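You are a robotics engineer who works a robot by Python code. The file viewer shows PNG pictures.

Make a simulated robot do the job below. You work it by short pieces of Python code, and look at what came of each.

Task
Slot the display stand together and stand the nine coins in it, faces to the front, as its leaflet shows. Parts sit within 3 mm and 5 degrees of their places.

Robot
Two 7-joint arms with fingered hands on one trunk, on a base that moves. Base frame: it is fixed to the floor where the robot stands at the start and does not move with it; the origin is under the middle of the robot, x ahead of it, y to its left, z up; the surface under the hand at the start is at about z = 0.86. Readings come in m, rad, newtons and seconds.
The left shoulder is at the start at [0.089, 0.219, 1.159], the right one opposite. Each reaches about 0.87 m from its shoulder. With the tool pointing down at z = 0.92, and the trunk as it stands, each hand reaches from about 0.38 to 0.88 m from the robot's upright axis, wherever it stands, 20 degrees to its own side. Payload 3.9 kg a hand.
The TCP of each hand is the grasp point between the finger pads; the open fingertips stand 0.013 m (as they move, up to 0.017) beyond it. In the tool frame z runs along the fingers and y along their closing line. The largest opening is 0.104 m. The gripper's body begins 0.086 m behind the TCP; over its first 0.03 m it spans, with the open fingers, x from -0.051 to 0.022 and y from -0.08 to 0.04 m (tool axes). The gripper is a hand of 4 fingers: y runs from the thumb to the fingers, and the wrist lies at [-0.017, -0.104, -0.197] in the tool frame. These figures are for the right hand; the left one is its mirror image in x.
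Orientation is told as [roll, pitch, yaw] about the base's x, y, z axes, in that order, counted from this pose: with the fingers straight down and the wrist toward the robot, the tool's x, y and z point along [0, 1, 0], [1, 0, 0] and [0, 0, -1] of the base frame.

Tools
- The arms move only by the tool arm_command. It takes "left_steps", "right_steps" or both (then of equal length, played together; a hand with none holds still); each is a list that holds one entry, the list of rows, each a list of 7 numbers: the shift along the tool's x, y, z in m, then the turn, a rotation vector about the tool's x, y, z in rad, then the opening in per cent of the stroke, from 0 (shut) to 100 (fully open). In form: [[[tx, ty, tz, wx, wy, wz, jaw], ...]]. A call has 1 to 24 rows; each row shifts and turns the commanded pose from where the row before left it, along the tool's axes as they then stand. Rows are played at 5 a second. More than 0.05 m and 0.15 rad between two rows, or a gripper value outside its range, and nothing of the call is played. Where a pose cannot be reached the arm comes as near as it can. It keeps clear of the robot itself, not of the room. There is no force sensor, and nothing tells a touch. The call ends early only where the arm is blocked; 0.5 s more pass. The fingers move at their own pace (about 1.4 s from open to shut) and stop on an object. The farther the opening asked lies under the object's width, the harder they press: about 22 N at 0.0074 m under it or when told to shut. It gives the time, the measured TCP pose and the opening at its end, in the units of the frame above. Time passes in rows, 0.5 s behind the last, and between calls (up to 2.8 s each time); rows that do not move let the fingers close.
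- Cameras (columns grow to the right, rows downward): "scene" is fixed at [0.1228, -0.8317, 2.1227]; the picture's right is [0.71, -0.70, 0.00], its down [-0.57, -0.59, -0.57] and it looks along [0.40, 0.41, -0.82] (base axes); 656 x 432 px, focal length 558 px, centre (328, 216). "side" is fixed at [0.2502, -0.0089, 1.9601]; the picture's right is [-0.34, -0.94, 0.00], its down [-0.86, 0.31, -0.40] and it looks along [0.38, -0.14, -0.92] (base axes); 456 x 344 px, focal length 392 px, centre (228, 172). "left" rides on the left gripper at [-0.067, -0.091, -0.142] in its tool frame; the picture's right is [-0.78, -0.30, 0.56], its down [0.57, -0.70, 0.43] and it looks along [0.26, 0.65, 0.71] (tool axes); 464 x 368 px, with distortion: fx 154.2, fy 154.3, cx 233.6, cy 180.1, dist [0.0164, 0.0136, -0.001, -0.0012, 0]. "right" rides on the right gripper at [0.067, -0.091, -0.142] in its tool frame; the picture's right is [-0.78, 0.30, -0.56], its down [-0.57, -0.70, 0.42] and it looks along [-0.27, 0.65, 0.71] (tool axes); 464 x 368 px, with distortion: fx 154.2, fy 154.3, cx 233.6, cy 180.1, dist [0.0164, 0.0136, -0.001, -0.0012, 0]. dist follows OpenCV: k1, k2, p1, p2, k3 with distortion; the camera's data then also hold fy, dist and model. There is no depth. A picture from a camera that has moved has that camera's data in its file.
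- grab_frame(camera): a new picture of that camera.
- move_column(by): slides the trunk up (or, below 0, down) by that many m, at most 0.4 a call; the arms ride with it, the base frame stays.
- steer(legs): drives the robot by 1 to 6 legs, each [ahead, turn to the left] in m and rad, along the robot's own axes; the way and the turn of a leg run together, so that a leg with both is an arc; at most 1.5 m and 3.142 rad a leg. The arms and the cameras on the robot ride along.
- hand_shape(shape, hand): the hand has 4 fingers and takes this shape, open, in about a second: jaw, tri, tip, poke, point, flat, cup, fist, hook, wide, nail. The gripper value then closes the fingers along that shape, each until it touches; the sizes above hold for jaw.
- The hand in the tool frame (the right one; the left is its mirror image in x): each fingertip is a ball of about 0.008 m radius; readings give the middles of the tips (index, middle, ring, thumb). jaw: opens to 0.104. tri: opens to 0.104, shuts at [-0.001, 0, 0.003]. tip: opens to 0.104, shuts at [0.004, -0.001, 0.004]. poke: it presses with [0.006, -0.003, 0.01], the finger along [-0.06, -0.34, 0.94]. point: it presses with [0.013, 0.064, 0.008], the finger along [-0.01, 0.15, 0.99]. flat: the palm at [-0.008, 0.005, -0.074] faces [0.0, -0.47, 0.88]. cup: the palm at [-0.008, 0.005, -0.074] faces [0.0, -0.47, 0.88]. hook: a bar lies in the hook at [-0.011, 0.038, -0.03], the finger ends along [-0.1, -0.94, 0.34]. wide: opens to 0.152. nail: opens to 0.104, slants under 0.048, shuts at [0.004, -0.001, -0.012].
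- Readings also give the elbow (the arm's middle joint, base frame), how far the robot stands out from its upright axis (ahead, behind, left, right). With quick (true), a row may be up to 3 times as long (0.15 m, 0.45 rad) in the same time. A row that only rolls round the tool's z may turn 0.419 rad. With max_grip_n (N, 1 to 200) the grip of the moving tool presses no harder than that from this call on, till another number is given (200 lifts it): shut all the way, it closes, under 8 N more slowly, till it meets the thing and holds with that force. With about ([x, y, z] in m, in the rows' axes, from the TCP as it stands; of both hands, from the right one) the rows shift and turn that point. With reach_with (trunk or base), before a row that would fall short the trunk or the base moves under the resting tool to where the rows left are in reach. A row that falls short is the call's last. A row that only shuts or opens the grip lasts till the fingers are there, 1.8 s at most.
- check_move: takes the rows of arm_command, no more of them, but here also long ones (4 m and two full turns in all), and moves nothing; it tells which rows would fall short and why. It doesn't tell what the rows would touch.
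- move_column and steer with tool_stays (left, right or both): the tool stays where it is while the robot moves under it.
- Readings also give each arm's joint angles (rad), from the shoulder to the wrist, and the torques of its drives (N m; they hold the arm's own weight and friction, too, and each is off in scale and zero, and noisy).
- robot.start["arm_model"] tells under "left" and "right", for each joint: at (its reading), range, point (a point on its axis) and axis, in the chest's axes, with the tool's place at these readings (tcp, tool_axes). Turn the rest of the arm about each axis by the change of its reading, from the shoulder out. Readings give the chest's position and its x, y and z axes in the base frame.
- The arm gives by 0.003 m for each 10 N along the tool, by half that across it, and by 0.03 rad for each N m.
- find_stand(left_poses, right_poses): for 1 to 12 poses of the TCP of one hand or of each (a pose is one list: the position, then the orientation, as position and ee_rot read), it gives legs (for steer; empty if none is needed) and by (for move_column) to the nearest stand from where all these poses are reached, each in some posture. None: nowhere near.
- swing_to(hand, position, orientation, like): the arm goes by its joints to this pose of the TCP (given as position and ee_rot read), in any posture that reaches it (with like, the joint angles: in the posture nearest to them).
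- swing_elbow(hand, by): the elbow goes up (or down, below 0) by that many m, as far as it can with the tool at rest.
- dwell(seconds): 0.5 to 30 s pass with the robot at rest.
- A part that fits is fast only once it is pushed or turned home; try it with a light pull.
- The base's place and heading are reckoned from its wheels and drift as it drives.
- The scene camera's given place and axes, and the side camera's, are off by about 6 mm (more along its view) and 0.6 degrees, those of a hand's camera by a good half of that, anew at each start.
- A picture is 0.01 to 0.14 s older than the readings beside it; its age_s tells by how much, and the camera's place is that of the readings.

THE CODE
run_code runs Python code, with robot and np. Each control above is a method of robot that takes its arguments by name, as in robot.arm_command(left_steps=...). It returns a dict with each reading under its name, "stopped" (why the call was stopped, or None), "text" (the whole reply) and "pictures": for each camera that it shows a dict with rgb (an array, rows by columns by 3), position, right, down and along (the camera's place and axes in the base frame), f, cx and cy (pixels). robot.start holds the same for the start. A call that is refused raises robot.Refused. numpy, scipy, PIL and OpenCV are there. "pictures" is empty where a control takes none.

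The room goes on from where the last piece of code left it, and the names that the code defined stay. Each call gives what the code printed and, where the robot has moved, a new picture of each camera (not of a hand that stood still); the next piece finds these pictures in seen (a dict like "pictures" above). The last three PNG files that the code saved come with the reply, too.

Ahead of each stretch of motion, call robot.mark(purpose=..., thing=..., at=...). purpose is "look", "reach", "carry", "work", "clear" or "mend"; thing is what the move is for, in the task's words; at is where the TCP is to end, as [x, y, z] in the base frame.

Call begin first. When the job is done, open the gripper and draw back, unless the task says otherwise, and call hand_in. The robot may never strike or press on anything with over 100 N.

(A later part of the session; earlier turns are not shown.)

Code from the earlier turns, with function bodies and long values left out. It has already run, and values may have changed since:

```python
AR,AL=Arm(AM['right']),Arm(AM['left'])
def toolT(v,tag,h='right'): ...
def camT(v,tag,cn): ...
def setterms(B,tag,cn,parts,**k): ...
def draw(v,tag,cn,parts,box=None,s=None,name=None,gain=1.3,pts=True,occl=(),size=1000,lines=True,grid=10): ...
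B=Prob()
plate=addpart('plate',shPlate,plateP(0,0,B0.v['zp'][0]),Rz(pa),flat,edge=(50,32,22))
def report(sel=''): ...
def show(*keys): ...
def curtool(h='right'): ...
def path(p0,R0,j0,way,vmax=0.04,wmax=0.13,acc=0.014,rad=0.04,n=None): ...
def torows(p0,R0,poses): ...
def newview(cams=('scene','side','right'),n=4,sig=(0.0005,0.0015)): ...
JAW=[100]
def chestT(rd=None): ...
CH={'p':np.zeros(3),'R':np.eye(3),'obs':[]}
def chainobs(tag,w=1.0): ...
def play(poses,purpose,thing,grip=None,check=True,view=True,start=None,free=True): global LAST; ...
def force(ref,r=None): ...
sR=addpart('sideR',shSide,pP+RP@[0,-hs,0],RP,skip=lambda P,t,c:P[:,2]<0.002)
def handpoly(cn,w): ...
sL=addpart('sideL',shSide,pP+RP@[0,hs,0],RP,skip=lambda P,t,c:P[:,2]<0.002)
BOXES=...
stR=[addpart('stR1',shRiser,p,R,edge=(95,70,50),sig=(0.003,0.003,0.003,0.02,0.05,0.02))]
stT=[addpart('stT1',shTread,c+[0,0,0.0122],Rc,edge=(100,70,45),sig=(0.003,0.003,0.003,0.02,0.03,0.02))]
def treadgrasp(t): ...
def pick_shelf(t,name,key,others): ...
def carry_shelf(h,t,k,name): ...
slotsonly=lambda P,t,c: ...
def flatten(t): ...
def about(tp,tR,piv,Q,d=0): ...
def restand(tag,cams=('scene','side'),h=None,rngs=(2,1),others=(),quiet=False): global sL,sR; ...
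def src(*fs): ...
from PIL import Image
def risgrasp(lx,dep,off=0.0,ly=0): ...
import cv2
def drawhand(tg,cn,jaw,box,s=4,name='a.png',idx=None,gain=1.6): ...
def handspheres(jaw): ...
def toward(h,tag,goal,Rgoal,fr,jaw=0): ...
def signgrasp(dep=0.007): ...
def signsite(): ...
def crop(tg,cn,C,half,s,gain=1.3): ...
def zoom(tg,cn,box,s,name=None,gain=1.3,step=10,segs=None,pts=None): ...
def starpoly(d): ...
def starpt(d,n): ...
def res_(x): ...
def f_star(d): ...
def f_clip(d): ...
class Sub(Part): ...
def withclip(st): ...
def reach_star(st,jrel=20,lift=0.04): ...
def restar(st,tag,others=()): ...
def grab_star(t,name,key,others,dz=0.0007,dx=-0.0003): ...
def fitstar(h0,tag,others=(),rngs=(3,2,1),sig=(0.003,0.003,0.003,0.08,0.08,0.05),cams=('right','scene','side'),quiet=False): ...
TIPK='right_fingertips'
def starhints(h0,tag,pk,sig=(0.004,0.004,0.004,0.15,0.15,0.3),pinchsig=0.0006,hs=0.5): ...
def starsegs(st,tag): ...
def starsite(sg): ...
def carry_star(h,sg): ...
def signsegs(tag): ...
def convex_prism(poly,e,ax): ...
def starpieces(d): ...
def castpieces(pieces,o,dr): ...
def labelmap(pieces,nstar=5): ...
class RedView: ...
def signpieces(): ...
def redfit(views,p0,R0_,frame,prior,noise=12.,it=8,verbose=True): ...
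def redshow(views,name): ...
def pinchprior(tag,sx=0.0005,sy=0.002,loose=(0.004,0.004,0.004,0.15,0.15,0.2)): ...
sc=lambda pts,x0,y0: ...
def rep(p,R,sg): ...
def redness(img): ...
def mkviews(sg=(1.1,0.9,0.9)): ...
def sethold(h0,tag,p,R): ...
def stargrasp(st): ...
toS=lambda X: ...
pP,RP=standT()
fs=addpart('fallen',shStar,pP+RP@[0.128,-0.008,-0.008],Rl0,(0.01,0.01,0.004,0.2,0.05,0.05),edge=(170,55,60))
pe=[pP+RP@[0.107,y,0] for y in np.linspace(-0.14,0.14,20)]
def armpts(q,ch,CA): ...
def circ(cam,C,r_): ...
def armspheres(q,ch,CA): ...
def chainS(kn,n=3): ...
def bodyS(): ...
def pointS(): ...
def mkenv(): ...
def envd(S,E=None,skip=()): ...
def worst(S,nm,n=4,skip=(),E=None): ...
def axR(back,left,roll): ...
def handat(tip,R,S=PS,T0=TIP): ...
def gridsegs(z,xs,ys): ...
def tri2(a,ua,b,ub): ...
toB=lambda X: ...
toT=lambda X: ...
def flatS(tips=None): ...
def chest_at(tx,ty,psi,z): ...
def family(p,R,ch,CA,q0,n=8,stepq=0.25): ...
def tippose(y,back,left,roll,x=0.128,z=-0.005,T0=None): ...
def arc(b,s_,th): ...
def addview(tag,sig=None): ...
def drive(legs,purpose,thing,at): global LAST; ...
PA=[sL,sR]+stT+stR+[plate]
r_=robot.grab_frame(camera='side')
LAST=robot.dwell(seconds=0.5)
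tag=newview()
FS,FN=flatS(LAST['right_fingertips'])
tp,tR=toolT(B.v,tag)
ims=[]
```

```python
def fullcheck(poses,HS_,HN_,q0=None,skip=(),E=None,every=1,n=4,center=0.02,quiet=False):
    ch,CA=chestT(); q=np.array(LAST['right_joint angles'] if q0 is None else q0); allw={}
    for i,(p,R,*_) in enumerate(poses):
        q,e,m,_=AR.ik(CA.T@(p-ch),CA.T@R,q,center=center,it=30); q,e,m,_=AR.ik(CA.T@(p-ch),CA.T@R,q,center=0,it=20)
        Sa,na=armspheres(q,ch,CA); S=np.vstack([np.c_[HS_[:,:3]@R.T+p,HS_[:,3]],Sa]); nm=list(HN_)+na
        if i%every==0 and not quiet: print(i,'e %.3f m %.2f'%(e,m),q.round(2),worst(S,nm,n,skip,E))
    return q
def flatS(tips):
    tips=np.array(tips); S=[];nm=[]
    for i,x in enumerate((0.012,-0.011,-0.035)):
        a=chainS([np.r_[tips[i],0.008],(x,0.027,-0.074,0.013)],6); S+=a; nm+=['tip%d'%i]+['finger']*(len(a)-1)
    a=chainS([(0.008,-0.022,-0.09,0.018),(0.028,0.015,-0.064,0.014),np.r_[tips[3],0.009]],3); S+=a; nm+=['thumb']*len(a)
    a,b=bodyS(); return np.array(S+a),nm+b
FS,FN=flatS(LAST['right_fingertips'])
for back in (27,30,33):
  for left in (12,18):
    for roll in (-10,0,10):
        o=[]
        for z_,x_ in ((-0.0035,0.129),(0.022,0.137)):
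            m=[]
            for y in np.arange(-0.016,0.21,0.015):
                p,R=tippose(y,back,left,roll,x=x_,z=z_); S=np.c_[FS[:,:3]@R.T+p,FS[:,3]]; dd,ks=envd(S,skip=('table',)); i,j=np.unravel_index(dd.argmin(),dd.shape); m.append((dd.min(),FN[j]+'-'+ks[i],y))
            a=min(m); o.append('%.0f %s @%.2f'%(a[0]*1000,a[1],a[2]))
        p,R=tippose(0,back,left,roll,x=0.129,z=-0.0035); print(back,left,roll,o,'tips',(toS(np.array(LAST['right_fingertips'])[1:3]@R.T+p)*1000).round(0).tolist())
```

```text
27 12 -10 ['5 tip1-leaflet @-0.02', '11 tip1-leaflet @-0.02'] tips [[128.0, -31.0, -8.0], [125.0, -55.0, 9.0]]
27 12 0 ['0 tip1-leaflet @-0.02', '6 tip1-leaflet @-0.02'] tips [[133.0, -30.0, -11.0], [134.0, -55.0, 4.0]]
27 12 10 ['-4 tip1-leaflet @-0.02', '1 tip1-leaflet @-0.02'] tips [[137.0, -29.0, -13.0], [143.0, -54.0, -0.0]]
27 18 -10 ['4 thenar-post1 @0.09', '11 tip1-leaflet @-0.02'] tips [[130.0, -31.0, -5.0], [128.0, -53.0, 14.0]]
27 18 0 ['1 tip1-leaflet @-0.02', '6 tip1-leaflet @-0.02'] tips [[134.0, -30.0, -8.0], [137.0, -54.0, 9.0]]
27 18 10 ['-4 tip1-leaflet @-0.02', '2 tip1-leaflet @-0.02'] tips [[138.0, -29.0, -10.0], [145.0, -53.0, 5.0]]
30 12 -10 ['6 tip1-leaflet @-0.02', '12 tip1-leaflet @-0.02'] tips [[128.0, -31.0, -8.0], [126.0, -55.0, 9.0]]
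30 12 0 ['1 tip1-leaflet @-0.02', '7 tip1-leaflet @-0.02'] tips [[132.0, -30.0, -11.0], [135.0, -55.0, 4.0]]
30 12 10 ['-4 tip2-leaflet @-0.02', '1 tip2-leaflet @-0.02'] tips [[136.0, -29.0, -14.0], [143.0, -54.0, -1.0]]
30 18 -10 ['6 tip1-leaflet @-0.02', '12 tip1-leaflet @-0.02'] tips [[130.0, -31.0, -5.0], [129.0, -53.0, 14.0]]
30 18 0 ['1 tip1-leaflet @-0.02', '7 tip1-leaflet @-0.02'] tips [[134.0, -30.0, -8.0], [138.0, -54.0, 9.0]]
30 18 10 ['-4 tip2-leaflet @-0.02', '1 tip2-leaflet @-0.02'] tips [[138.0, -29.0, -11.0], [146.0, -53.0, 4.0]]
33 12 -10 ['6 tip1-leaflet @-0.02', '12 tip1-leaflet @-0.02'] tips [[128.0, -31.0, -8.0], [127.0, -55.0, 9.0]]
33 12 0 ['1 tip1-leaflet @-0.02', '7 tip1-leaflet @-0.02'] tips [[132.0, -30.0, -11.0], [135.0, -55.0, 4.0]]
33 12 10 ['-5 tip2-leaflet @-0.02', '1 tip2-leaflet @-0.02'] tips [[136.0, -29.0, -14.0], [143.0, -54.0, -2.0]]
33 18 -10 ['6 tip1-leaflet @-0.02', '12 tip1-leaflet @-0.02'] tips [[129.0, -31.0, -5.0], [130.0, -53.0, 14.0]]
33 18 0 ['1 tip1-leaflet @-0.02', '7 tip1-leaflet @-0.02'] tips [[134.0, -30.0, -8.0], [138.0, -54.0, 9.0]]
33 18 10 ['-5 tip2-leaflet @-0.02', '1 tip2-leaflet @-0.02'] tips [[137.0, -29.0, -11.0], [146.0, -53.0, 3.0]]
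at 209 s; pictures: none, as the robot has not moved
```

```python
ATT=(32,17,-12)
def TP(x,y,z,att=ATT): return tippose(y/1000,*att,x=x/1000,z=z/1000)
tp,tR=curtool(); print('tip now',(toS(tp+tR@FS[0,:3])*1000).round(0))
p1,R1=TP(130,232,110,(24,10,-6)); p2,R2=TP(138,212,34); p3,R3=TP(137,170,24)
ps=path(tp,tR,100,[(p1,R1,100),(p2,R2,100),(p3,R3,100)],vmax=0.035,wmax=0.11,acc=0.012,rad=[0.04,0.015,0]); print(len(ps))
q_=fullcheck(ps,FS,FN)
ps2=path(p3,R3,100,[(*TP(137,-17,24),100)],vmax=0.03,acc=0.01); ps2+=[(*TP(132,-17,8),100),(*TP(128,-17,-3.5),100)]
q_=fullcheck(ps2,FS,FN,q0=q_)
ps3=path(*ps2[-1],[(*TP(131,160,-3.5),100)],vmax=0.025,acc=0.01); q_=fullcheck(ps3,FS,FN,q0=q_,every=2)
for P_ in (ps,):
    print(robot.check_move(right_steps=[torows(tp,tR,P_)])['text'])
print(robot.check_move(right_steps=[torows(tp,tR,[ps[len(ps)//2],ps[-1],ps2[-3],ps2[-1],ps3[-1]])])['text'])
```

```text
tip now [ 92. 297. 235.]
13
0 e 0.000 m 0.27 [ 1.22  2.29 -0.92  2.1   2.09 -1.6   0.56] wrist-wallshelf 39
1 e 0.000 m 0.32 [ 1.2   2.25 -0.92  2.06  2.08 -1.64  0.59] wrist-wallshelf 25; flange-wallshelf 39
2 e 0.000 m 0.31 [ 1.14  2.18 -0.9   2.    2.06 -1.69  0.63] wrist-wallshelf 2; flange-wallshelf 27
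3 e 0.000 m 0.25 [ 1.07  2.11 -0.87  1.92  2.05 -1.76  0.67] wrist-wallshelf -20; flange-wallshelf 23
4 e 0.000 m 0.18 [ 1.01  2.03 -0.85  1.84  2.03 -1.83  0.71] wrist-wallshelf -21; fore-wallshelf 17; flange-wallshelf 29
5 e 0.000 m 0.10 [ 0.99  1.94 -0.85  1.75  2.01 -1.91  0.75] wrist-wallshelf -6; fore-wallshelf 4
6 e 0.000 m 0.03 [ 1.03  1.86 -0.92  1.66  1.99 -1.98  0.79] wrist-wallshelf 12; fore-wallshelf 13
7 e 0.016 m 0.02 [ 1.21  1.8  -1.15  1.58  1.97 -1.99  0.8 ] fore-wallshelf 35; wrist-wallshelf 35
8 e 0.011 m 0.02 [ 1.38  1.73 -1.42  1.5   1.97 -1.99  0.79] 
9 e 0.000 m 0.02 [ 1.42  1.64 -1.57  1.42  1.95 -1.99  0.78] tip1-leaflet 33; tip0-leaflet 35; finger-leaflet 37; thumb-coins 39
10 e 0.000 m 0.04 [ 1.43  1.62 -1.65  1.37  1.94 -1.96  0.74] tip1-leaflet 23; tip0-leaflet 24; finger-leaflet 27; tip2-leaflet 33
11 e 0.000 m 0.06 [ 1.42  1.64 -1.68  1.36  1.93 -1.94  0.7 ] tip1-leaflet 21; tip0-leaflet 22; finger-leaflet 24; tip2-side11 29
12 e 0.000 m 0.07 [ 1.42  1.65 -1.69  1.36  1.93 -1.94  0.68] tip1-leaflet 20; tip0-leaflet 21; finger-leaflet 23; tip1-plate 29
0 e 0.000 m 0.07 [ 1.42  1.66 -1.7   1.35  1.92 -1.93  0.66] tip1-leaflet 19; tip0-leaflet 21; finger-leaflet 23; tip1-plate 29
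1 e 0.000 m 0.08 [ 1.4   1.68 -1.69  1.34  1.91 -1.93  0.63] tip1-leaflet 19; tip0-leaflet 20; finger-leaflet 23; tip2-leaflet 29
2 e 0.000 m 0.08 [ 1.37  1.7  -1.69  1.31  1.88 -1.92  0.57] tip1-leaflet 18; tip0-leaflet 19; finger-leaflet 22; tip2-leaflet 28
3 e 0.000 m 0.09 [ 1.33  1.72 -1.67  1.27  1.86 -1.92  0.49] tip1-leaflet 17; tip0-leaflet 18; finger-leaflet 21; thenar-post1 25
4 e 0.000 m 0.10 [ 1.28  1.73 -1.66  1.21  1.83 -1.9   0.42] tip1-leaflet 16; tip0-leaflet 17; finger-leaflet 20; tip2-leaflet 26
5 e 0.000 m 0.12 [ 1.24  1.73 -1.64  1.14  1.81 -1.89  0.33] tip1-leaflet 15; tip0-leaflet 17; finger-leaflet 19; tip2-leaflet 25
6 e 0.000 m 0.13 [ 1.19  1.72 -1.63  1.06  1.8  -1.88  0.25] tip1-leaflet 14; tip0-leaflet 16; finger-leaflet 18; tip2-leaflet 24
7 e 0.000 m 0.14 [ 1.15  1.71 -1.61  1.    1.79 -1.87  0.2 ] tip1-leaflet 14; tip0-leaflet 15; finger-leaflet 18; tip2-leaflet 24
8 e 0.000 m 0.14 [ 1.13  1.71 -1.6   0.97  1.78 -1.87  0.18] tip1-leaflet 14; tip0-leaflet 15; finger-leaflet 17; tip2-leaflet 23
9 e 0.000 m 0.18 [ 1.08  1.72 -1.58  1.01  1.8  -1.83  0.2 ] tip1-leaflet 10; tip0-leaflet 11; finger-leaflet 14; tip1-table 15
10 e 0.000 m 0.20 [ 1.04  1.72 -1.56  1.04  1.81 -1.81  0.22] tip1-table 3; tip0-table 5; tip1-leaflet 8; tip0-leaflet 9
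0 e 0.000 m 0.20 [ 1.03  1.73 -1.54  1.06  1.8  -1.81  0.24] tip1-table 3; tip0-table 5; tip1-leaflet 8; tip0-leaflet 9
2 e 0.000 m 0.17 [ 1.06  1.74 -1.51  1.18  1.81 -1.84  0.35] tip1-table 3; tip0-table 5; tip1-leaflet 8; tip0-leaflet 10
4 e 0.000 m 0.14 [ 1.11  1.74 -1.5   1.28  1.83 -1.86  0.47] tip1-table 3; tip0-table 5; tip1-leaflet 9; tip0-leaflet 10
6 e 0.000 m 0.12 [ 1.18  1.71 -1.53  1.34  1.86 -1.88  0.58] tip1-table 4; tip0-table 5; tip1-leaflet 10; tip0-leaflet 11
8 e 0.000 m 0.12 [ 1.25  1.67 -1.57  1.38  1.9  -1.89  0.67] tip1-table 4; tip0-table 5; tip1-leaflet 11; tip0-leaflet 12
every row is in reach
right fingertips at the last pose, as now bent (base frame): [[0.806, -0.387, 0.901], [0.799, -0.417, 0.899], [0.796, -0.439, 0.919], [0.819, -0.35, 0.934]]
every row is in reach
right fingertips at the last pose, as now bent (base frame): [[0.798, -0.396, 0.873], [0.791, -0.426, 0.872], [0.788, -0.448, 0.892], [0.811, -0.359, 0.906]]
at 209 s; pictures: scene, side
```

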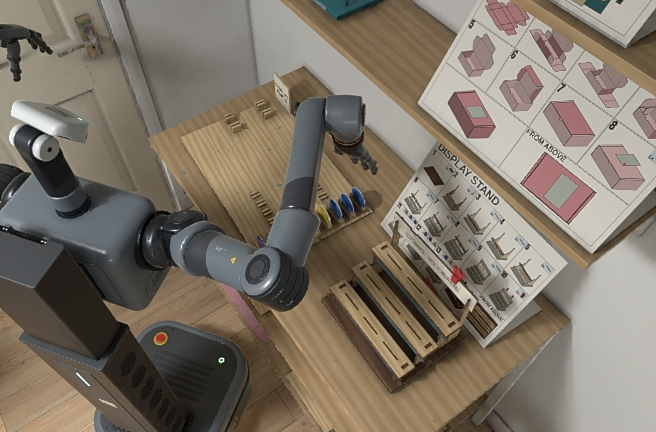

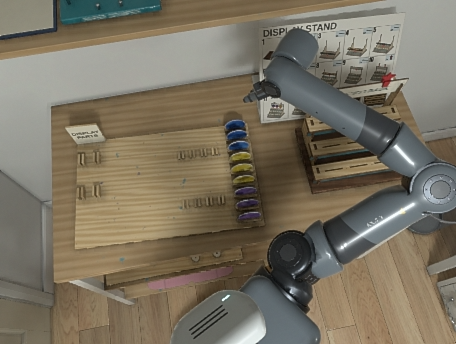

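```python
ATT=(31,17,-12)
def TP(x,y,z,att=None): return tippose(y/1000,*(att or ATT),x=x/1000,z=z/1000)
_chestT=chestT
def chestT(rd=None):
    c_,A=_chestT(rd); return c_+[0,0,DZ[0] if rd is None else 0],A
DZ=[0.08]
tp,tR=curtool()
pa,Ra=TP(85,265,135,(0,6,6)); p1,R1=TP(125,228,70,(20,13,-6)); p2,R2=TP(138,205,30); p3,R3=TP(137,170,24)
ps=path(tp,tR,100,[(pa,Ra,100),(p1,R1,100),(p2,R2,100),(p3,R3,100)],vmax=0.035,wmax=0.11,acc=0.012,rad=[0.04,0.03,0.015,0]); print(len(ps))
q_=fullcheck(ps,FS,FN)
ps2=path(p3,R3,100,[(*TP(137,-17,24),100)],vmax=0.03,acc=0.01); ps2+=[(*TP(132,-17,8),100),(*TP(128,-17,-3.5),100)]
q_=fullcheck(ps2,FS,FN,q0=q_,every=2)
DZ=[0.0]
```

```text
12
0 e 0.000 m 0.22 [ 1.17  2.34 -1.11  2.25  1.98 -1.35  0.58] 
1 e 0.000 m 0.25 [ 1.17  2.32 -1.15  2.26  1.94 -1.35  0.64] wrist-wallshelf 39
2 e 0.000 m 0.25 [ 1.12  2.27 -1.18  2.26  1.9  -1.35  0.73] wrist-wallshelf 35
3 e 0.000 m 0.29 [ 1.05  2.2  -1.19  2.22  1.87 -1.38  0.81] wrist-wallshelf 31
4 e 0.000 m 0.39 [ 1.    2.1  -1.18  2.12  1.87 -1.44  0.84] wrist-wallshelf 31
5 e 0.000 m 0.47 [ 0.96  1.99 -1.16  1.98  1.87 -1.54  0.85] 
6 e 0.000 m 0.37 [ 0.95  1.87 -1.17  1.83  1.87 -1.64  0.85] 
7 e 0.000 m 0.28 [ 0.98  1.75 -1.21  1.67  1.86 -1.73  0.84] 
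8 e 0.000 m 0.20 [ 1.04  1.63 -1.31  1.5   1.86 -1.8   0.81] tip1-leaflet 32; tip0-leaflet 35; finger-leaflet 37; thumb-coins 39
9 e 0.000 m 0.18 [ 1.09  1.56 -1.42  1.37  1.86 -1.83  0.76] tip1-leaflet 22; tip0-leaflet 24; finger-leaflet 26; tip2-leaflet 32
10 e 0.000 m 0.20 [ 1.11  1.57 -1.48  1.35  1.87 -1.8   0.72] tip1-leaflet 20; tip0-leaflet 22; finger-leaflet 24; tip2-side11 29
11 e 0.000 m 0.22 [ 1.13  1.58 -1.51  1.35  1.88 -1.79  0.7 ] tip1-leaflet 20; tip0-leaflet 21; finger-leaflet 24; tip2-side11 29
0 e 0.000 m 0.22 [ 1.14  1.59 -1.53  1.34  1.88 -1.78  0.68] tip1-leaflet 19; tip0-leaflet 21; finger-leaflet 23; tip1-plate 29
2 e 0.000 m 0.24 [ 1.1   1.63 -1.55  1.3   1.86 -1.76  0.59] tip1-leaflet 18; tip0-leaflet 19; finger-leaflet 22; tip2-leaflet 28
4 e 0.000 m 0.27 [ 1.02  1.66 -1.53  1.19  1.84 -1.74  0.44] tip1-leaflet 16; tip0-leaflet 17; finger-leaflet 20; tip2-leaflet 26
6 e 0.000 m 0.29 [ 0.94  1.64 -1.51  1.04  1.82 -1.72  0.29] tip1-leaflet 14; tip0-leaflet 16; finger-leaflet 18; tip2-leaflet 24
8 e 0.000 m 0.29 [ 0.89  1.62 -1.47  0.95  1.81 -1.72  0.21] tip1-leaflet 14; tip0-leaflet 15; finger-leaflet 18; tip2-leaflet 24
10 e 0.000 m 0.35 [ 0.81  1.62 -1.44  0.99  1.82 -1.66  0.24] tip1-table 3; tip0-table 5; tip1-leaflet 8; tip0-leaflet 9
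at 209 s; pictures: none, as the robot has not moved
```

```python
robot.mark(purpose='mend',thing='fallen star topper',at=[round(float(a),3) for a in curtool()[0]])
LAST=robot.move_column(by=0.08,tool_stays='right'); print(LAST['stopped'],LAST['right_position'],LAST['chest position'],np.round(LAST['right_joint angles'],2),LAST['right_fingertips'])
tag=newview(); CH['obs']=[]; chainobs(tag,1.0)
tp,tR=curtool()
ps=path(tp,tR,100,[(pa,Ra,100),(p1,R1,100),(p2,R2,100),(p3,R3,100)],vmax=0.035,wmax=0.11,acc=0.012,rad=[0.04,0.03,0.015,0])
fullcheck(ps,FS,FN,every=2)
tg_=play(ps,'mend','fallen star topper')
def seehand(tag,HS_,HN_,idx=None):
    tp,tR=toolT(B.v,tag); ch,CA=chestT(); Sa,na=armspheres(LAST['right_joint angles'],ch,CA)
    print('tips',(toS(np.array(LAST[TIPK])@tR.T+tp)*1000).round(1).tolist()); print(worst(np.vstack([np.c_[HS_[:,:3]@tR.T+tp,HS_[:,3]],Sa]),list(HN_)+na,8))
if tg_: tag=tg_; seehand(tag,FS,FN)
```

```text
None [0.6909, -0.2833, 1.1358] [0.1789, -0.031, 1.2253] [ 1.13  2.37 -1.06  2.25  2.02 -1.33  0.55] [[0.0165, 0.0954, -0.0248], [-0.0117, 0.1063, -0.0199], [-0.0393, 0.0969, -0.0235], [0.0424, 0.056, -0.0473]]
0 e 0.000 m 0.23 [ 1.17  2.34 -1.11  2.25  1.98 -1.35  0.58] 
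2 e 0.000 m 0.25 [ 1.11  2.27 -1.18  2.26  1.9  -1.35  0.73] wrist-wallshelf 35
4 e 0.000 m 0.39 [ 1.    2.1  -1.18  2.12  1.87 -1.44  0.84] wrist-wallshelf 31
6 e 0.000 m 0.37 [ 0.95  1.87 -1.17  1.83  1.87 -1.64  0.85] 
8 e 0.000 m 0.20 [ 1.04  1.63 -1.31  1.5   1.86 -1.8   0.81] tip1-leaflet 32; tip0-leaflet 35; finger-leaflet 37; thumb-coins 39
10 e 0.000 m 0.20 [ 1.11  1.57 -1.48  1.35  1.87 -1.81  0.72] tip1-leaflet 20; tip0-leaflet 22; finger-leaflet 24; tip2-side11 29
t 214.4 stopped None pos [0.7473, -0.3639, 0.9779] rpy [-42.8  58.6 -50. ] w 0.0959 
 q [0.869, 1.574, -1.171, 1.365, 1.787, -1.866, 0.728] elbow [0.5559, -0.3974, 1.2529] chest z 1.2254 
 tau [11.05, 8.55, 9.14, -2.2, -1.11, -0.48, 0.02] 
 tips [[0.0165, 0.0954, -0.0248], [-0.0117, 0.1063, -0.0199], [-0.0393, 0.0969, -0.0235], [0.0424, 0.056, -0.0473]]
["right joints allow a turn about the tool's z of: [1.222, -1.222]"]
v83 12 rows; off goal mm [-3.8   0.33  0.3 ] deg [-0.11  0.08 -0.17]
tips [[135.1, 169.8, 23.9], [134.0, 139.2, 22.7], [132.7, 117.0, 41.9], [140.9, 209.8, 56.9]]
tip1-leaflet 22; tip0-leaflet 23; finger-leaflet 26; tip2-side11 26; tip2-side12 26; tip2-post1 26; tip1-plate 27; finger-side11 29
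at 214 s; pictures: scene, right, left, side
```

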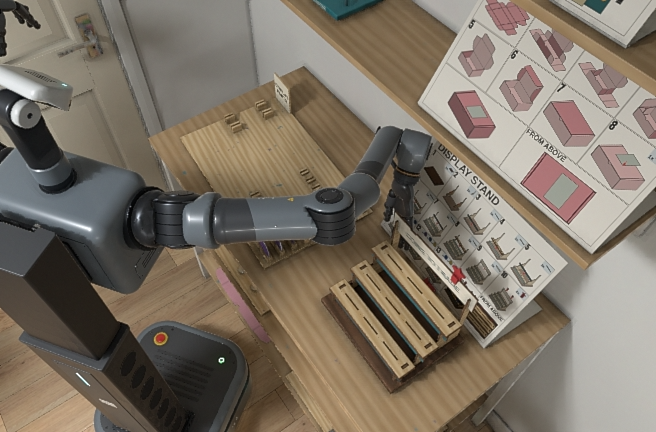

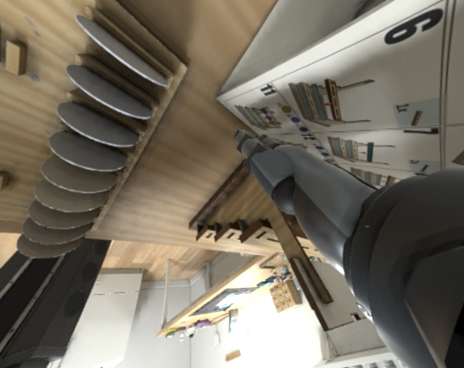

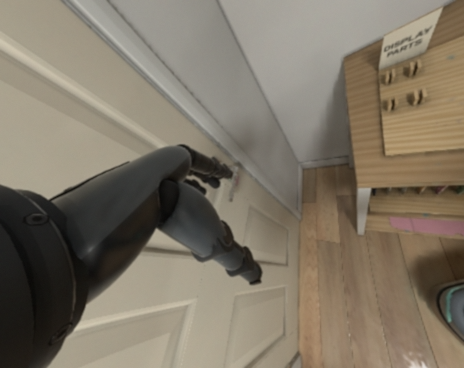

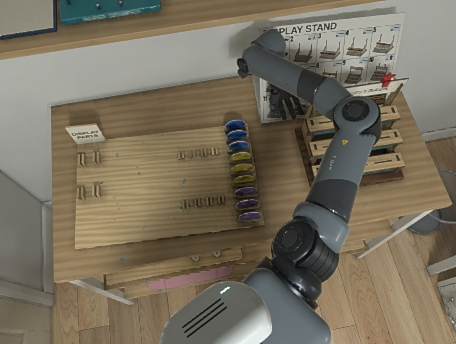

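```python
_hp2=handpoly
FLATP=[[(232,128),(250,128),(290,140),(340,160),(380,183),(464,160),(464,368),(388,368),(355,315),(345,280),(318,240),(292,213),(272,200),(262,185),(243,163)]]
def handpoly(cn,w): return FLATP if (cn=='right' and SHAPE[0]=='flat') else _hp2(cn,w)
SHAPE=['flat']
c0,Rl,hl=BOXES['leaflet']
def leafsegs(c0,Rl,hl):
    cs_=[(-1,-1),(1,-1),(1,1),(-1,1),(-1,-1)]; return [[c0+Rl@(np.array([a[0]*hl[0],a[1]*hl[1],hl[2]])*(1-f_)+np.array([b[0]*hl[0],b[1]*hl[1],hl[2]])*f_) for f_ in np.linspace(0,1,30)] for a,b in zip(cs_,cs_[1:])]
print(Rl[:,2])
for rng in (4,2,1):
    setterms(B,tag,'right',[plate,sL,sR]+stT+stR,rng=rng,step=4); B.solve(free=['odo2','d_'+tag+'right','d_v79right'])
show('odo2','d_'+tag+'right'); report(tag+'|'); seehand(tag,FS,FN)
draw(B.v,tag,'right',[plate,sL,sR]+stT+stR,box=(170,60,350,340),s=3.6,name='a.png',gain=1.8)
foot=[c0+Rl@[a*hl[0],-hl[1],0] for a in np.linspace(-0.6,1,20)]; edge=[c0+Rl@[hl[0],b*hl[1],0] for b in np.linspace(-1,0.0,20)]
zoom(tag,'right',(190,20,370,200),5,'b.png',gain=1.6,segs=[foot,edge])
```

```text
[ 0.8464 -0.1784 -0.5017]
odo2 [ 3.36  0.14 -0.26  0.06 -1.13  1.34] sd [0.62 0.6  0.38 0.8  0.81 1.36]
d_v83right [ 0.52  1.74 -0.93 -3.02  0.93  0.12] sd [0.56 0.46 0.56 0.96 1.27 1.13]
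('v83', 'right') sideL@v77:51/0.8 stT1@v77:3/2.0 stT2@v77:4/1.2 stT3@v77:9/0.7 stR1@v77:4/1.8 stR2@v77:5/2.5 stR3@v77:4/2.3 stS@v77:42/0.8
tips [[138.8, 169.9, 22.5], [137.7, 139.3, 21.3], [136.3, 117.1, 40.4], [144.5, 209.9, 55.6]]
tip1-leaflet 18; tip0-leaflet 19; finger-leaflet 22; tip2-leaflet 28; tip1-plate 29; tip2-side11 30; tip2-side12 30; tip2-post1 30
at 214 s; pictures: a.png, b.png
```

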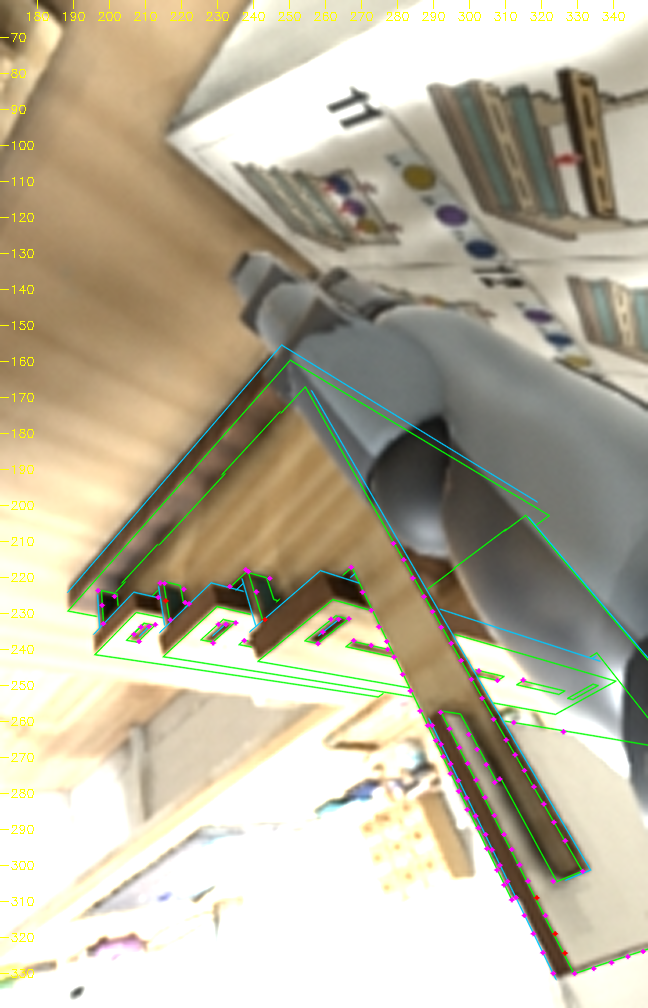

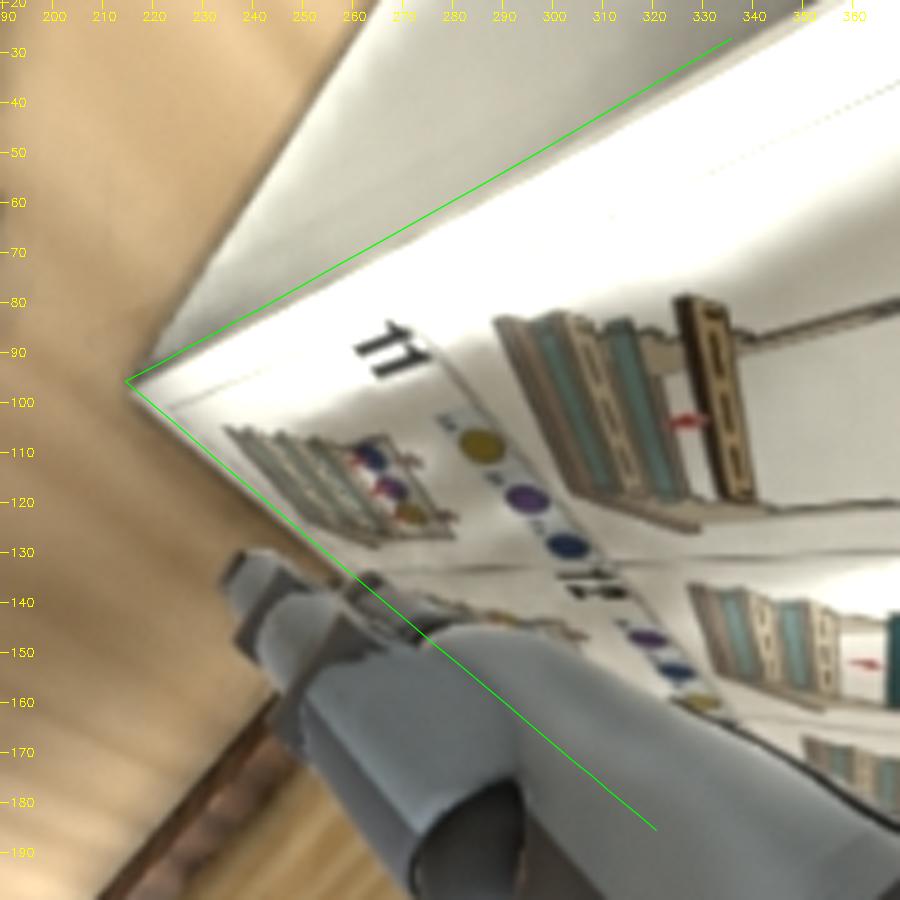

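```python
FS,FN=flatS(LAST[TIPK])
tp,tR=curtool()
ps=path(tp,tR,100,[(*TP(137,140,25),100),(*TP(136,-19,24),100),(*TP(131.5,-19,10),100)],vmax=0.028,acc=0.009,rad=[0.02,0.007,0])
fullcheck(ps,FS,FN,every=2)
tg_=play(ps,'mend','fallen star topper')
if tg_:
    tag=tg_
    for rng in (4,2,1):
        setterms(B,tag,'right',[plate,sL,sR]+stT+stR,rng=rng,step=4); B.solve(free=['odo2','d_'+tag+'right','d_v83right','d_v79right'])
    show('odo2','d_'+tag+'right'); report(tag+'|'); seehand(tag,FS,FN)
    zoom(tag,'right',(170,70,330,230),6,'a.png',gain=2.2,segs=starsegs(fs,tag)+[foot,pe])
```

```text
0 e 0.000 m 0.17 [ 0.95  1.58 -1.29  1.34  1.81 -1.84  0.7 ] tip1-leaflet 18; tip0-leaflet 19; finger-leaflet 22; tip2-leaflet 28
2 e 0.000 m 0.21 [ 1.02  1.62 -1.43  1.31  1.84 -1.79  0.62] tip1-leaflet 19; tip0-leaflet 20; finger-leaflet 23; tip1-plate 29
4 e 0.000 m 0.25 [ 1.    1.65 -1.48  1.24  1.83 -1.76  0.49] tip1-leaflet 18; tip0-leaflet 19; thenar-post1 22; finger-leaflet 22
6 e 0.000 m 0.27 [ 0.95  1.66 -1.48  1.13  1.82 -1.73  0.36] tip1-leaflet 16; tip0-leaflet 17; finger-leaflet 21; tip2-leaflet 26
8 e 0.000 m 0.29 [ 0.89  1.63 -1.47  0.97  1.81 -1.71  0.23] tip1-leaflet 15; tip0-leaflet 16; finger-leaflet 19; tip2-leaflet 25
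10 e 0.000 m 0.32 [ 0.83  1.62 -1.44  0.97  1.81 -1.69  0.23] tip1-leaflet 12; tip0-leaflet 13; finger-leaflet 16; tip1-plate 17
t 217.1 stopped None pos [0.7095, -0.548, 0.9673] rpy [-42.8  58.6 -50. ] w 0.0959 
 q [0.792, 1.655, -1.368, 1.014, 1.791, -1.71, 0.241] elbow [0.5401, -0.4125, 1.2484] chest z 1.218 
 tau [7.76, 10.5, 6.44, -4.46, -1.43, -0.38, 0.08] 
 tips [[0.0165, 0.0954, -0.0248], [-0.0117, 0.1063, -0.0199], [-0.0393, 0.0969, -0.0235], [0.0424, 0.056, -0.0473]]
["right joints allow a turn about the tool's z of: [1.396, -0.524]"]
v84 11 rows; off goal mm [-2.09 -1.    2.72] deg [-0.12 -0.04 -0.02]
odo2 [ 3.81  0.4  -0.48  0.77 -1.09 -0.93] sd [0.53 0.48 0.35 0.71 0.74 1.07]
d_v84right [ 0.52  0.97  0.19  1.94  4.18 -0.37] sd [0.46 0.41 0.48 0.91 1.04 0.81]
('v84', 'right') sideL@v77:20/2.0 sideR@v77:8/0.6 stT3@v77:34/0.9 stS@v77:60/0.9
tips [[133.2, -19.6, 11.0], [132.0, -50.2, 9.7], [130.6, -72.4, 28.8], [139.1, 20.3, 44.2]]
tip1-leaflet 11; tip0-leaflet 12; finger-leaflet 15; tip1-table 18; tip1-plate 19; tip0-table 20; tip0-plate 20; tip2-leaflet 21
at 217 s; pictures: scene, right, side, a.png
```

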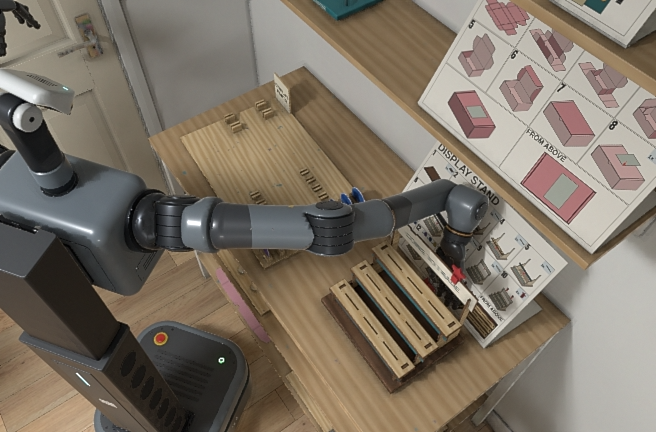

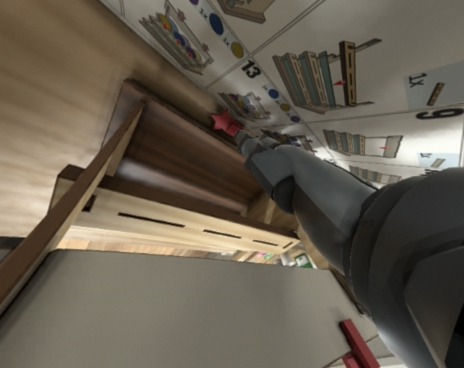

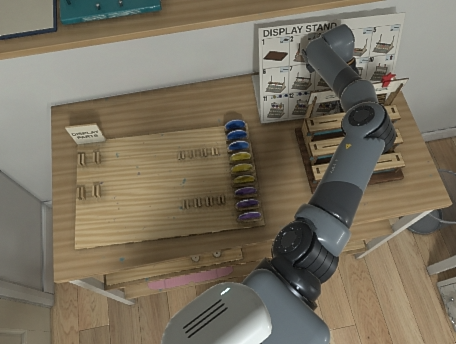

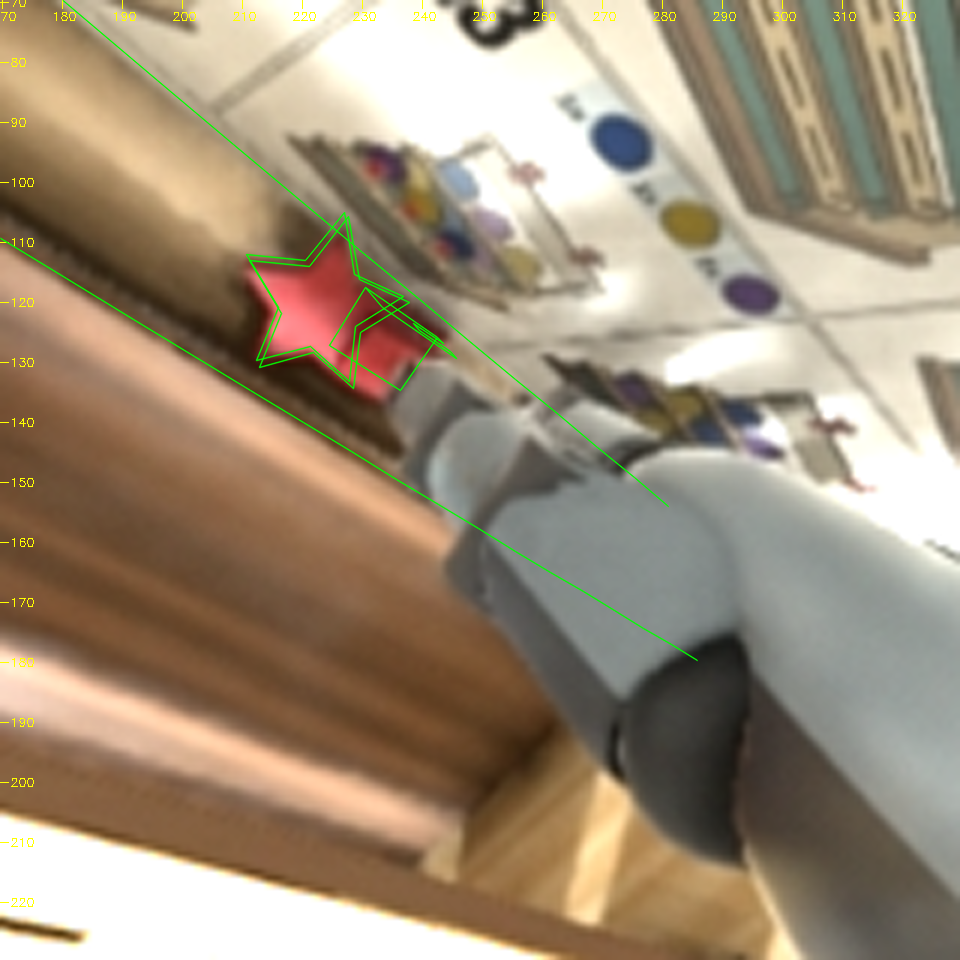

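```python
for rng in (4,2,1):
    setterms(B,tag,'right',[fs,fs.clip],rng=rng,step=3,occl=[plate]); B.solve(free=['fallen','d_'+tag+'right'])
p,R=fs.local(B.v); print((toS(p)*1000).round(1),(RP.T@R)[:,2].round(2)); seehand(tag,FS,FN); report(tag+'|')
xs0=toS(p)[0]*1000
tp,tR=curtool()
ps=[(*TP(xs0+1,-17,2),100),(*TP(xs0,-14,-3),100)]
ps+=path(*ps[-1],[(*TP(xs0+1.5,70,-3),100)],vmax=0.016,acc=0.004)
fullcheck(ps,FS,FN,every=2)
ref=LAST
tg_=play(ps,'mend','fallen star topper',free=False)
if tg_:
    tag=tg_
    for rng in (4,2,1):
        setterms(B,tag,'right',[plate,sL,sR]+stT+stR,rng=rng,step=4); B.solve(free=['d_'+tag+'right'])
    seehand(tag,FS,FN); print(force(ref))
    zoom(tag,'right',(170,70,330,230),6,'a.png',gain=2.2,segs=[foot,pe])
```

```text
[132.7  -0.1 -15. ] [-0.1   0.98  0.15]
tips [[133.2, -19.6, 11.1], [132.0, -50.2, 9.8], [130.6, -72.4, 28.9], [139.1, 20.3, 44.2]]
tip1-leaflet 11; tip0-leaflet 12; finger-leaflet 15; tip1-table 19; tip1-plate 19; tip0-table 20; tip0-plate 20; tip2-leaflet 21
('v84', 'right') sideL@v77:20/2.0 sideR@v77:8/0.5 stT3@v77:34/0.9 stS@v77:60/0.9 fallen:12/1.1 fallen+c:4/1.9
0 e 0.000 m 0.30 [ 0.8   1.61 -1.38  0.96  1.79 -1.7   0.23] tip1-leaflet 6; tip0-leaflet 7; tip1-table 9; finger-leaflet 10
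2 e 0.000 m 0.31 [ 0.8   1.61 -1.38  0.98  1.79 -1.69  0.25] tip1-table 5; tip1-leaflet 5; tip0-leaflet 5; tip0-table 6
4 e 0.000 m 0.31 [ 0.82  1.62 -1.39  1.05  1.8  -1.7   0.3 ] tip1-table 5; tip1-leaflet 5; tip0-leaflet 6; tip0-table 6
6 e 0.000 m 0.29 [ 0.86  1.63 -1.4   1.13  1.81 -1.71  0.39] tip1-table 5; tip1-leaflet 5; tip0-table 6; tip0-leaflet 6
8 e 0.000 m 0.29 [ 0.9   1.63 -1.41  1.19  1.82 -1.72  0.45] tip1-table 5; tip1-leaflet 6; tip0-table 6; tip0-leaflet 6
10 e 0.000 m 0.28 [ 0.92  1.63 -1.43  1.21  1.82 -1.72  0.48] tip1-table 5; tip0-table 6; tip1-leaflet 6; tip0-leaflet 7
t 219.5 stopped None pos [0.7255, -0.46, 0.9526] rpy [-42.9  58.7 -49.6] w 0.0959 
 q [0.883, 1.653, -1.391, 1.251, 1.812, -1.721, 0.489] elbow [0.5423, -0.4079, 1.2559] chest z 1.2194 
 tau [9.82, 9.02, 7.9, -4.01, -1.34, -0.57, 0.02] 
 tips [[0.0165, 0.0954, -0.0248], [-0.0117, 0.1063, -0.0199], [-0.0393, 0.0969, -0.0235], [0.0424, 0.056, -0.0473]]
["right joints allow a turn about the tool's z of: [1.396, -0.873]"]
v85 11 rows; off goal mm [-4.81 -0.37  0.22] deg [-0.05  0.1   0.26]
tips [[134.1, 71.4, -2.7], [133.4, 40.8, -3.8], [132.3, 18.6, 15.4], [139.3, 111.6, 30.3]]
tip1-table 5; tip1-leaflet 6; tip0-table 6; tip0-leaflet 7; finger-leaflet 10; tip2-leaflet 16; finger-table 18; tip1-plate 18
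[1.7042 2.316  3.3859]
at 220 s; pictures: scene, right, side, a.png
```

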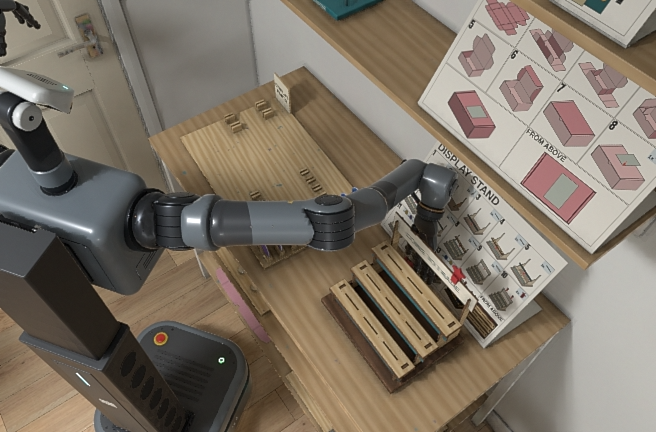

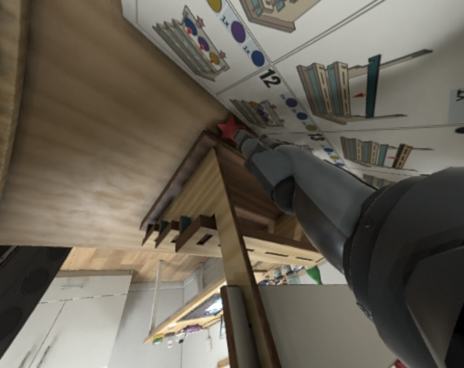

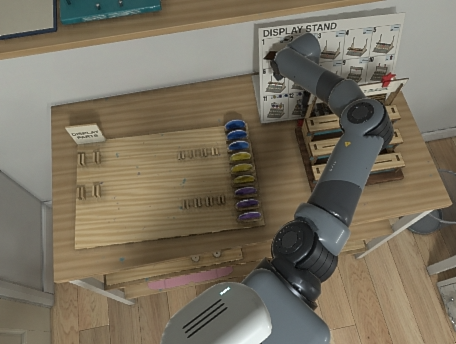

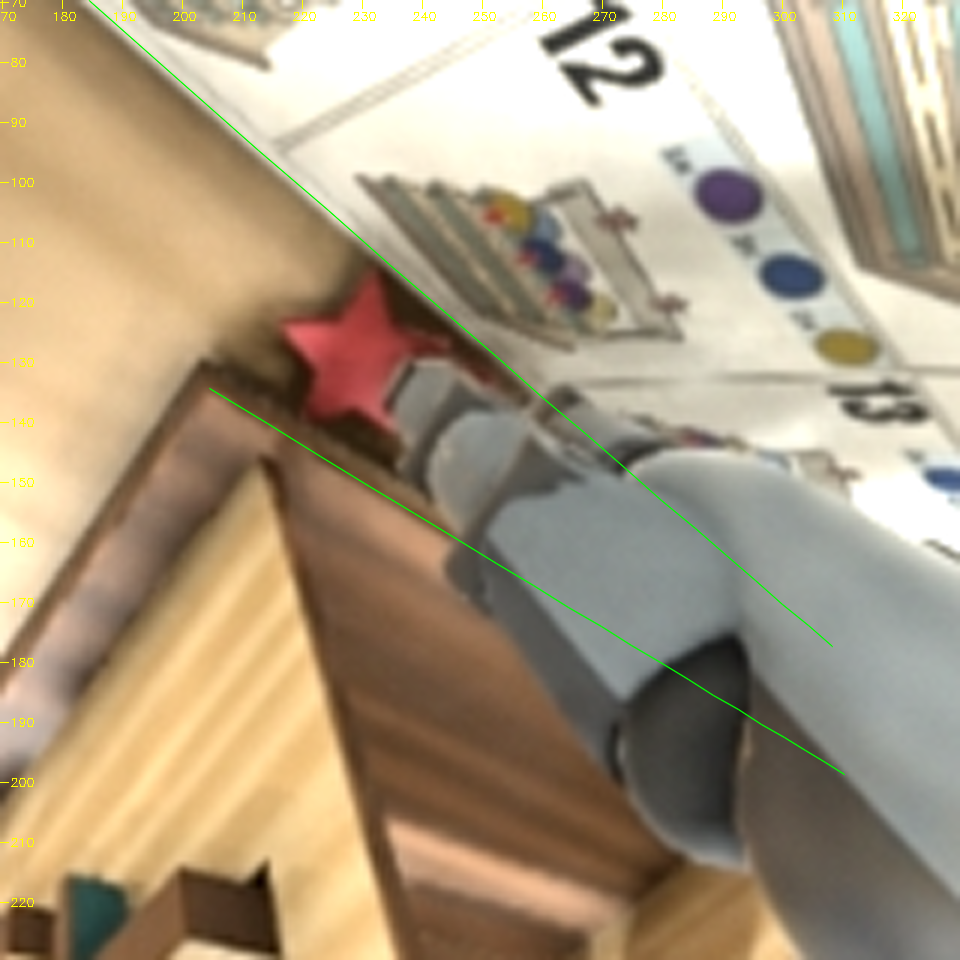

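```python
tp,tR=curtool()
ps=path(tp,tR,100,[(*TP(135,100,-3),100),(*TP(138.5,155,-3.5),100)],vmax=0.016,acc=0.005,rad=[0.02,0])
fullcheck(ps,FS,FN,every=2)
ref=LAST
tg_=play(ps,'mend','fallen star topper',free=False)
if tg_:
    tag=tg_
    for rng in (4,2,1):
        setterms(B,tag,'right',[plate,sL,sR]+stT+stR,rng=rng,step=4); B.solve(free=['d_'+tag+'right'])
    seehand(tag,FS,FN); print(force(ref))
    zoom(tag,'right',(170,70,330,230),6,'a.png',gain=2.2,segs=[foot,pe])
    C=pP+RP@[0.125,0.18,-0.005]
    Image.fromarray(np.hstack([crop(tag,'scene',C,25,13,gain=1.6),crop(tag,'side',C,25,13,gain=1.6)])).save('c.png')
```

```text
0 e 0.000 m 0.28 [ 0.91  1.63 -1.41  1.23  1.81 -1.72  0.49] tip1-table 5; tip1-leaflet 6; tip0-table 6; tip0-leaflet 7
2 e 0.000 m 0.28 [ 0.95  1.62 -1.43  1.25  1.82 -1.73  0.53] tip1-table 5; tip0-table 6; tip1-leaflet 6; tip0-leaflet 7
4 e 0.000 m 0.26 [ 1.    1.6  -1.46  1.28  1.84 -1.74  0.59] tip1-table 4; tip1-leaflet 6; tip0-table 6; tip0-leaflet 6
6 e 0.000 m 0.26 [ 1.05  1.57 -1.49  1.3   1.85 -1.75  0.64] tip1-table 4; tip1-leaflet 5; tip0-table 5; tip0-leaflet 6
8 e 0.000 m 0.26 [ 1.08  1.56 -1.51  1.3   1.86 -1.75  0.66] tip1-table 4; tip1-leaflet 5; tip0-leaflet 5; tip0-table 5
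t 221.7 stopped None pos [0.7432, -0.3781, 0.9532] rpy [-43.   59.1 -50.4] w 0.0959 
 q [0.942, 1.573, -1.34, 1.325, 1.824, -1.789, 0.672] elbow [0.5626, -0.3955, 1.2482] chest z 1.2194 
 tau [11.13, 8.42, 8.58, -2.95, -1.0, -0.5, 0.01] 
 tips [[0.0165, 0.0954, -0.0248], [-0.0117, 0.1063, -0.0199], [-0.0393, 0.0969, -0.0235], [0.0424, 0.056, -0.0473]]
["right joints allow a turn about the tool's z of: [1.222, -1.222]"]
v86 9 rows; off goal mm [-5.13 -1.34  1.  ] deg [ 0.05  0.54 -0.08]
tips [[137.1, 153.9, -4.0], [136.0, 123.3, -5.3], [134.8, 101.0, 13.8], [143.1, 193.8, 29.2]]
tip1-table 4; tip0-table 5; tip1-leaflet 6; tip0-leaflet 6; finger-leaflet 10; tip2-leaflet 16; finger-table 17; thumb-leaflet 18
[0.4604 2.2974 1.1819]
at 222 s; pictures: scene, right, side, a.png, c.png
```

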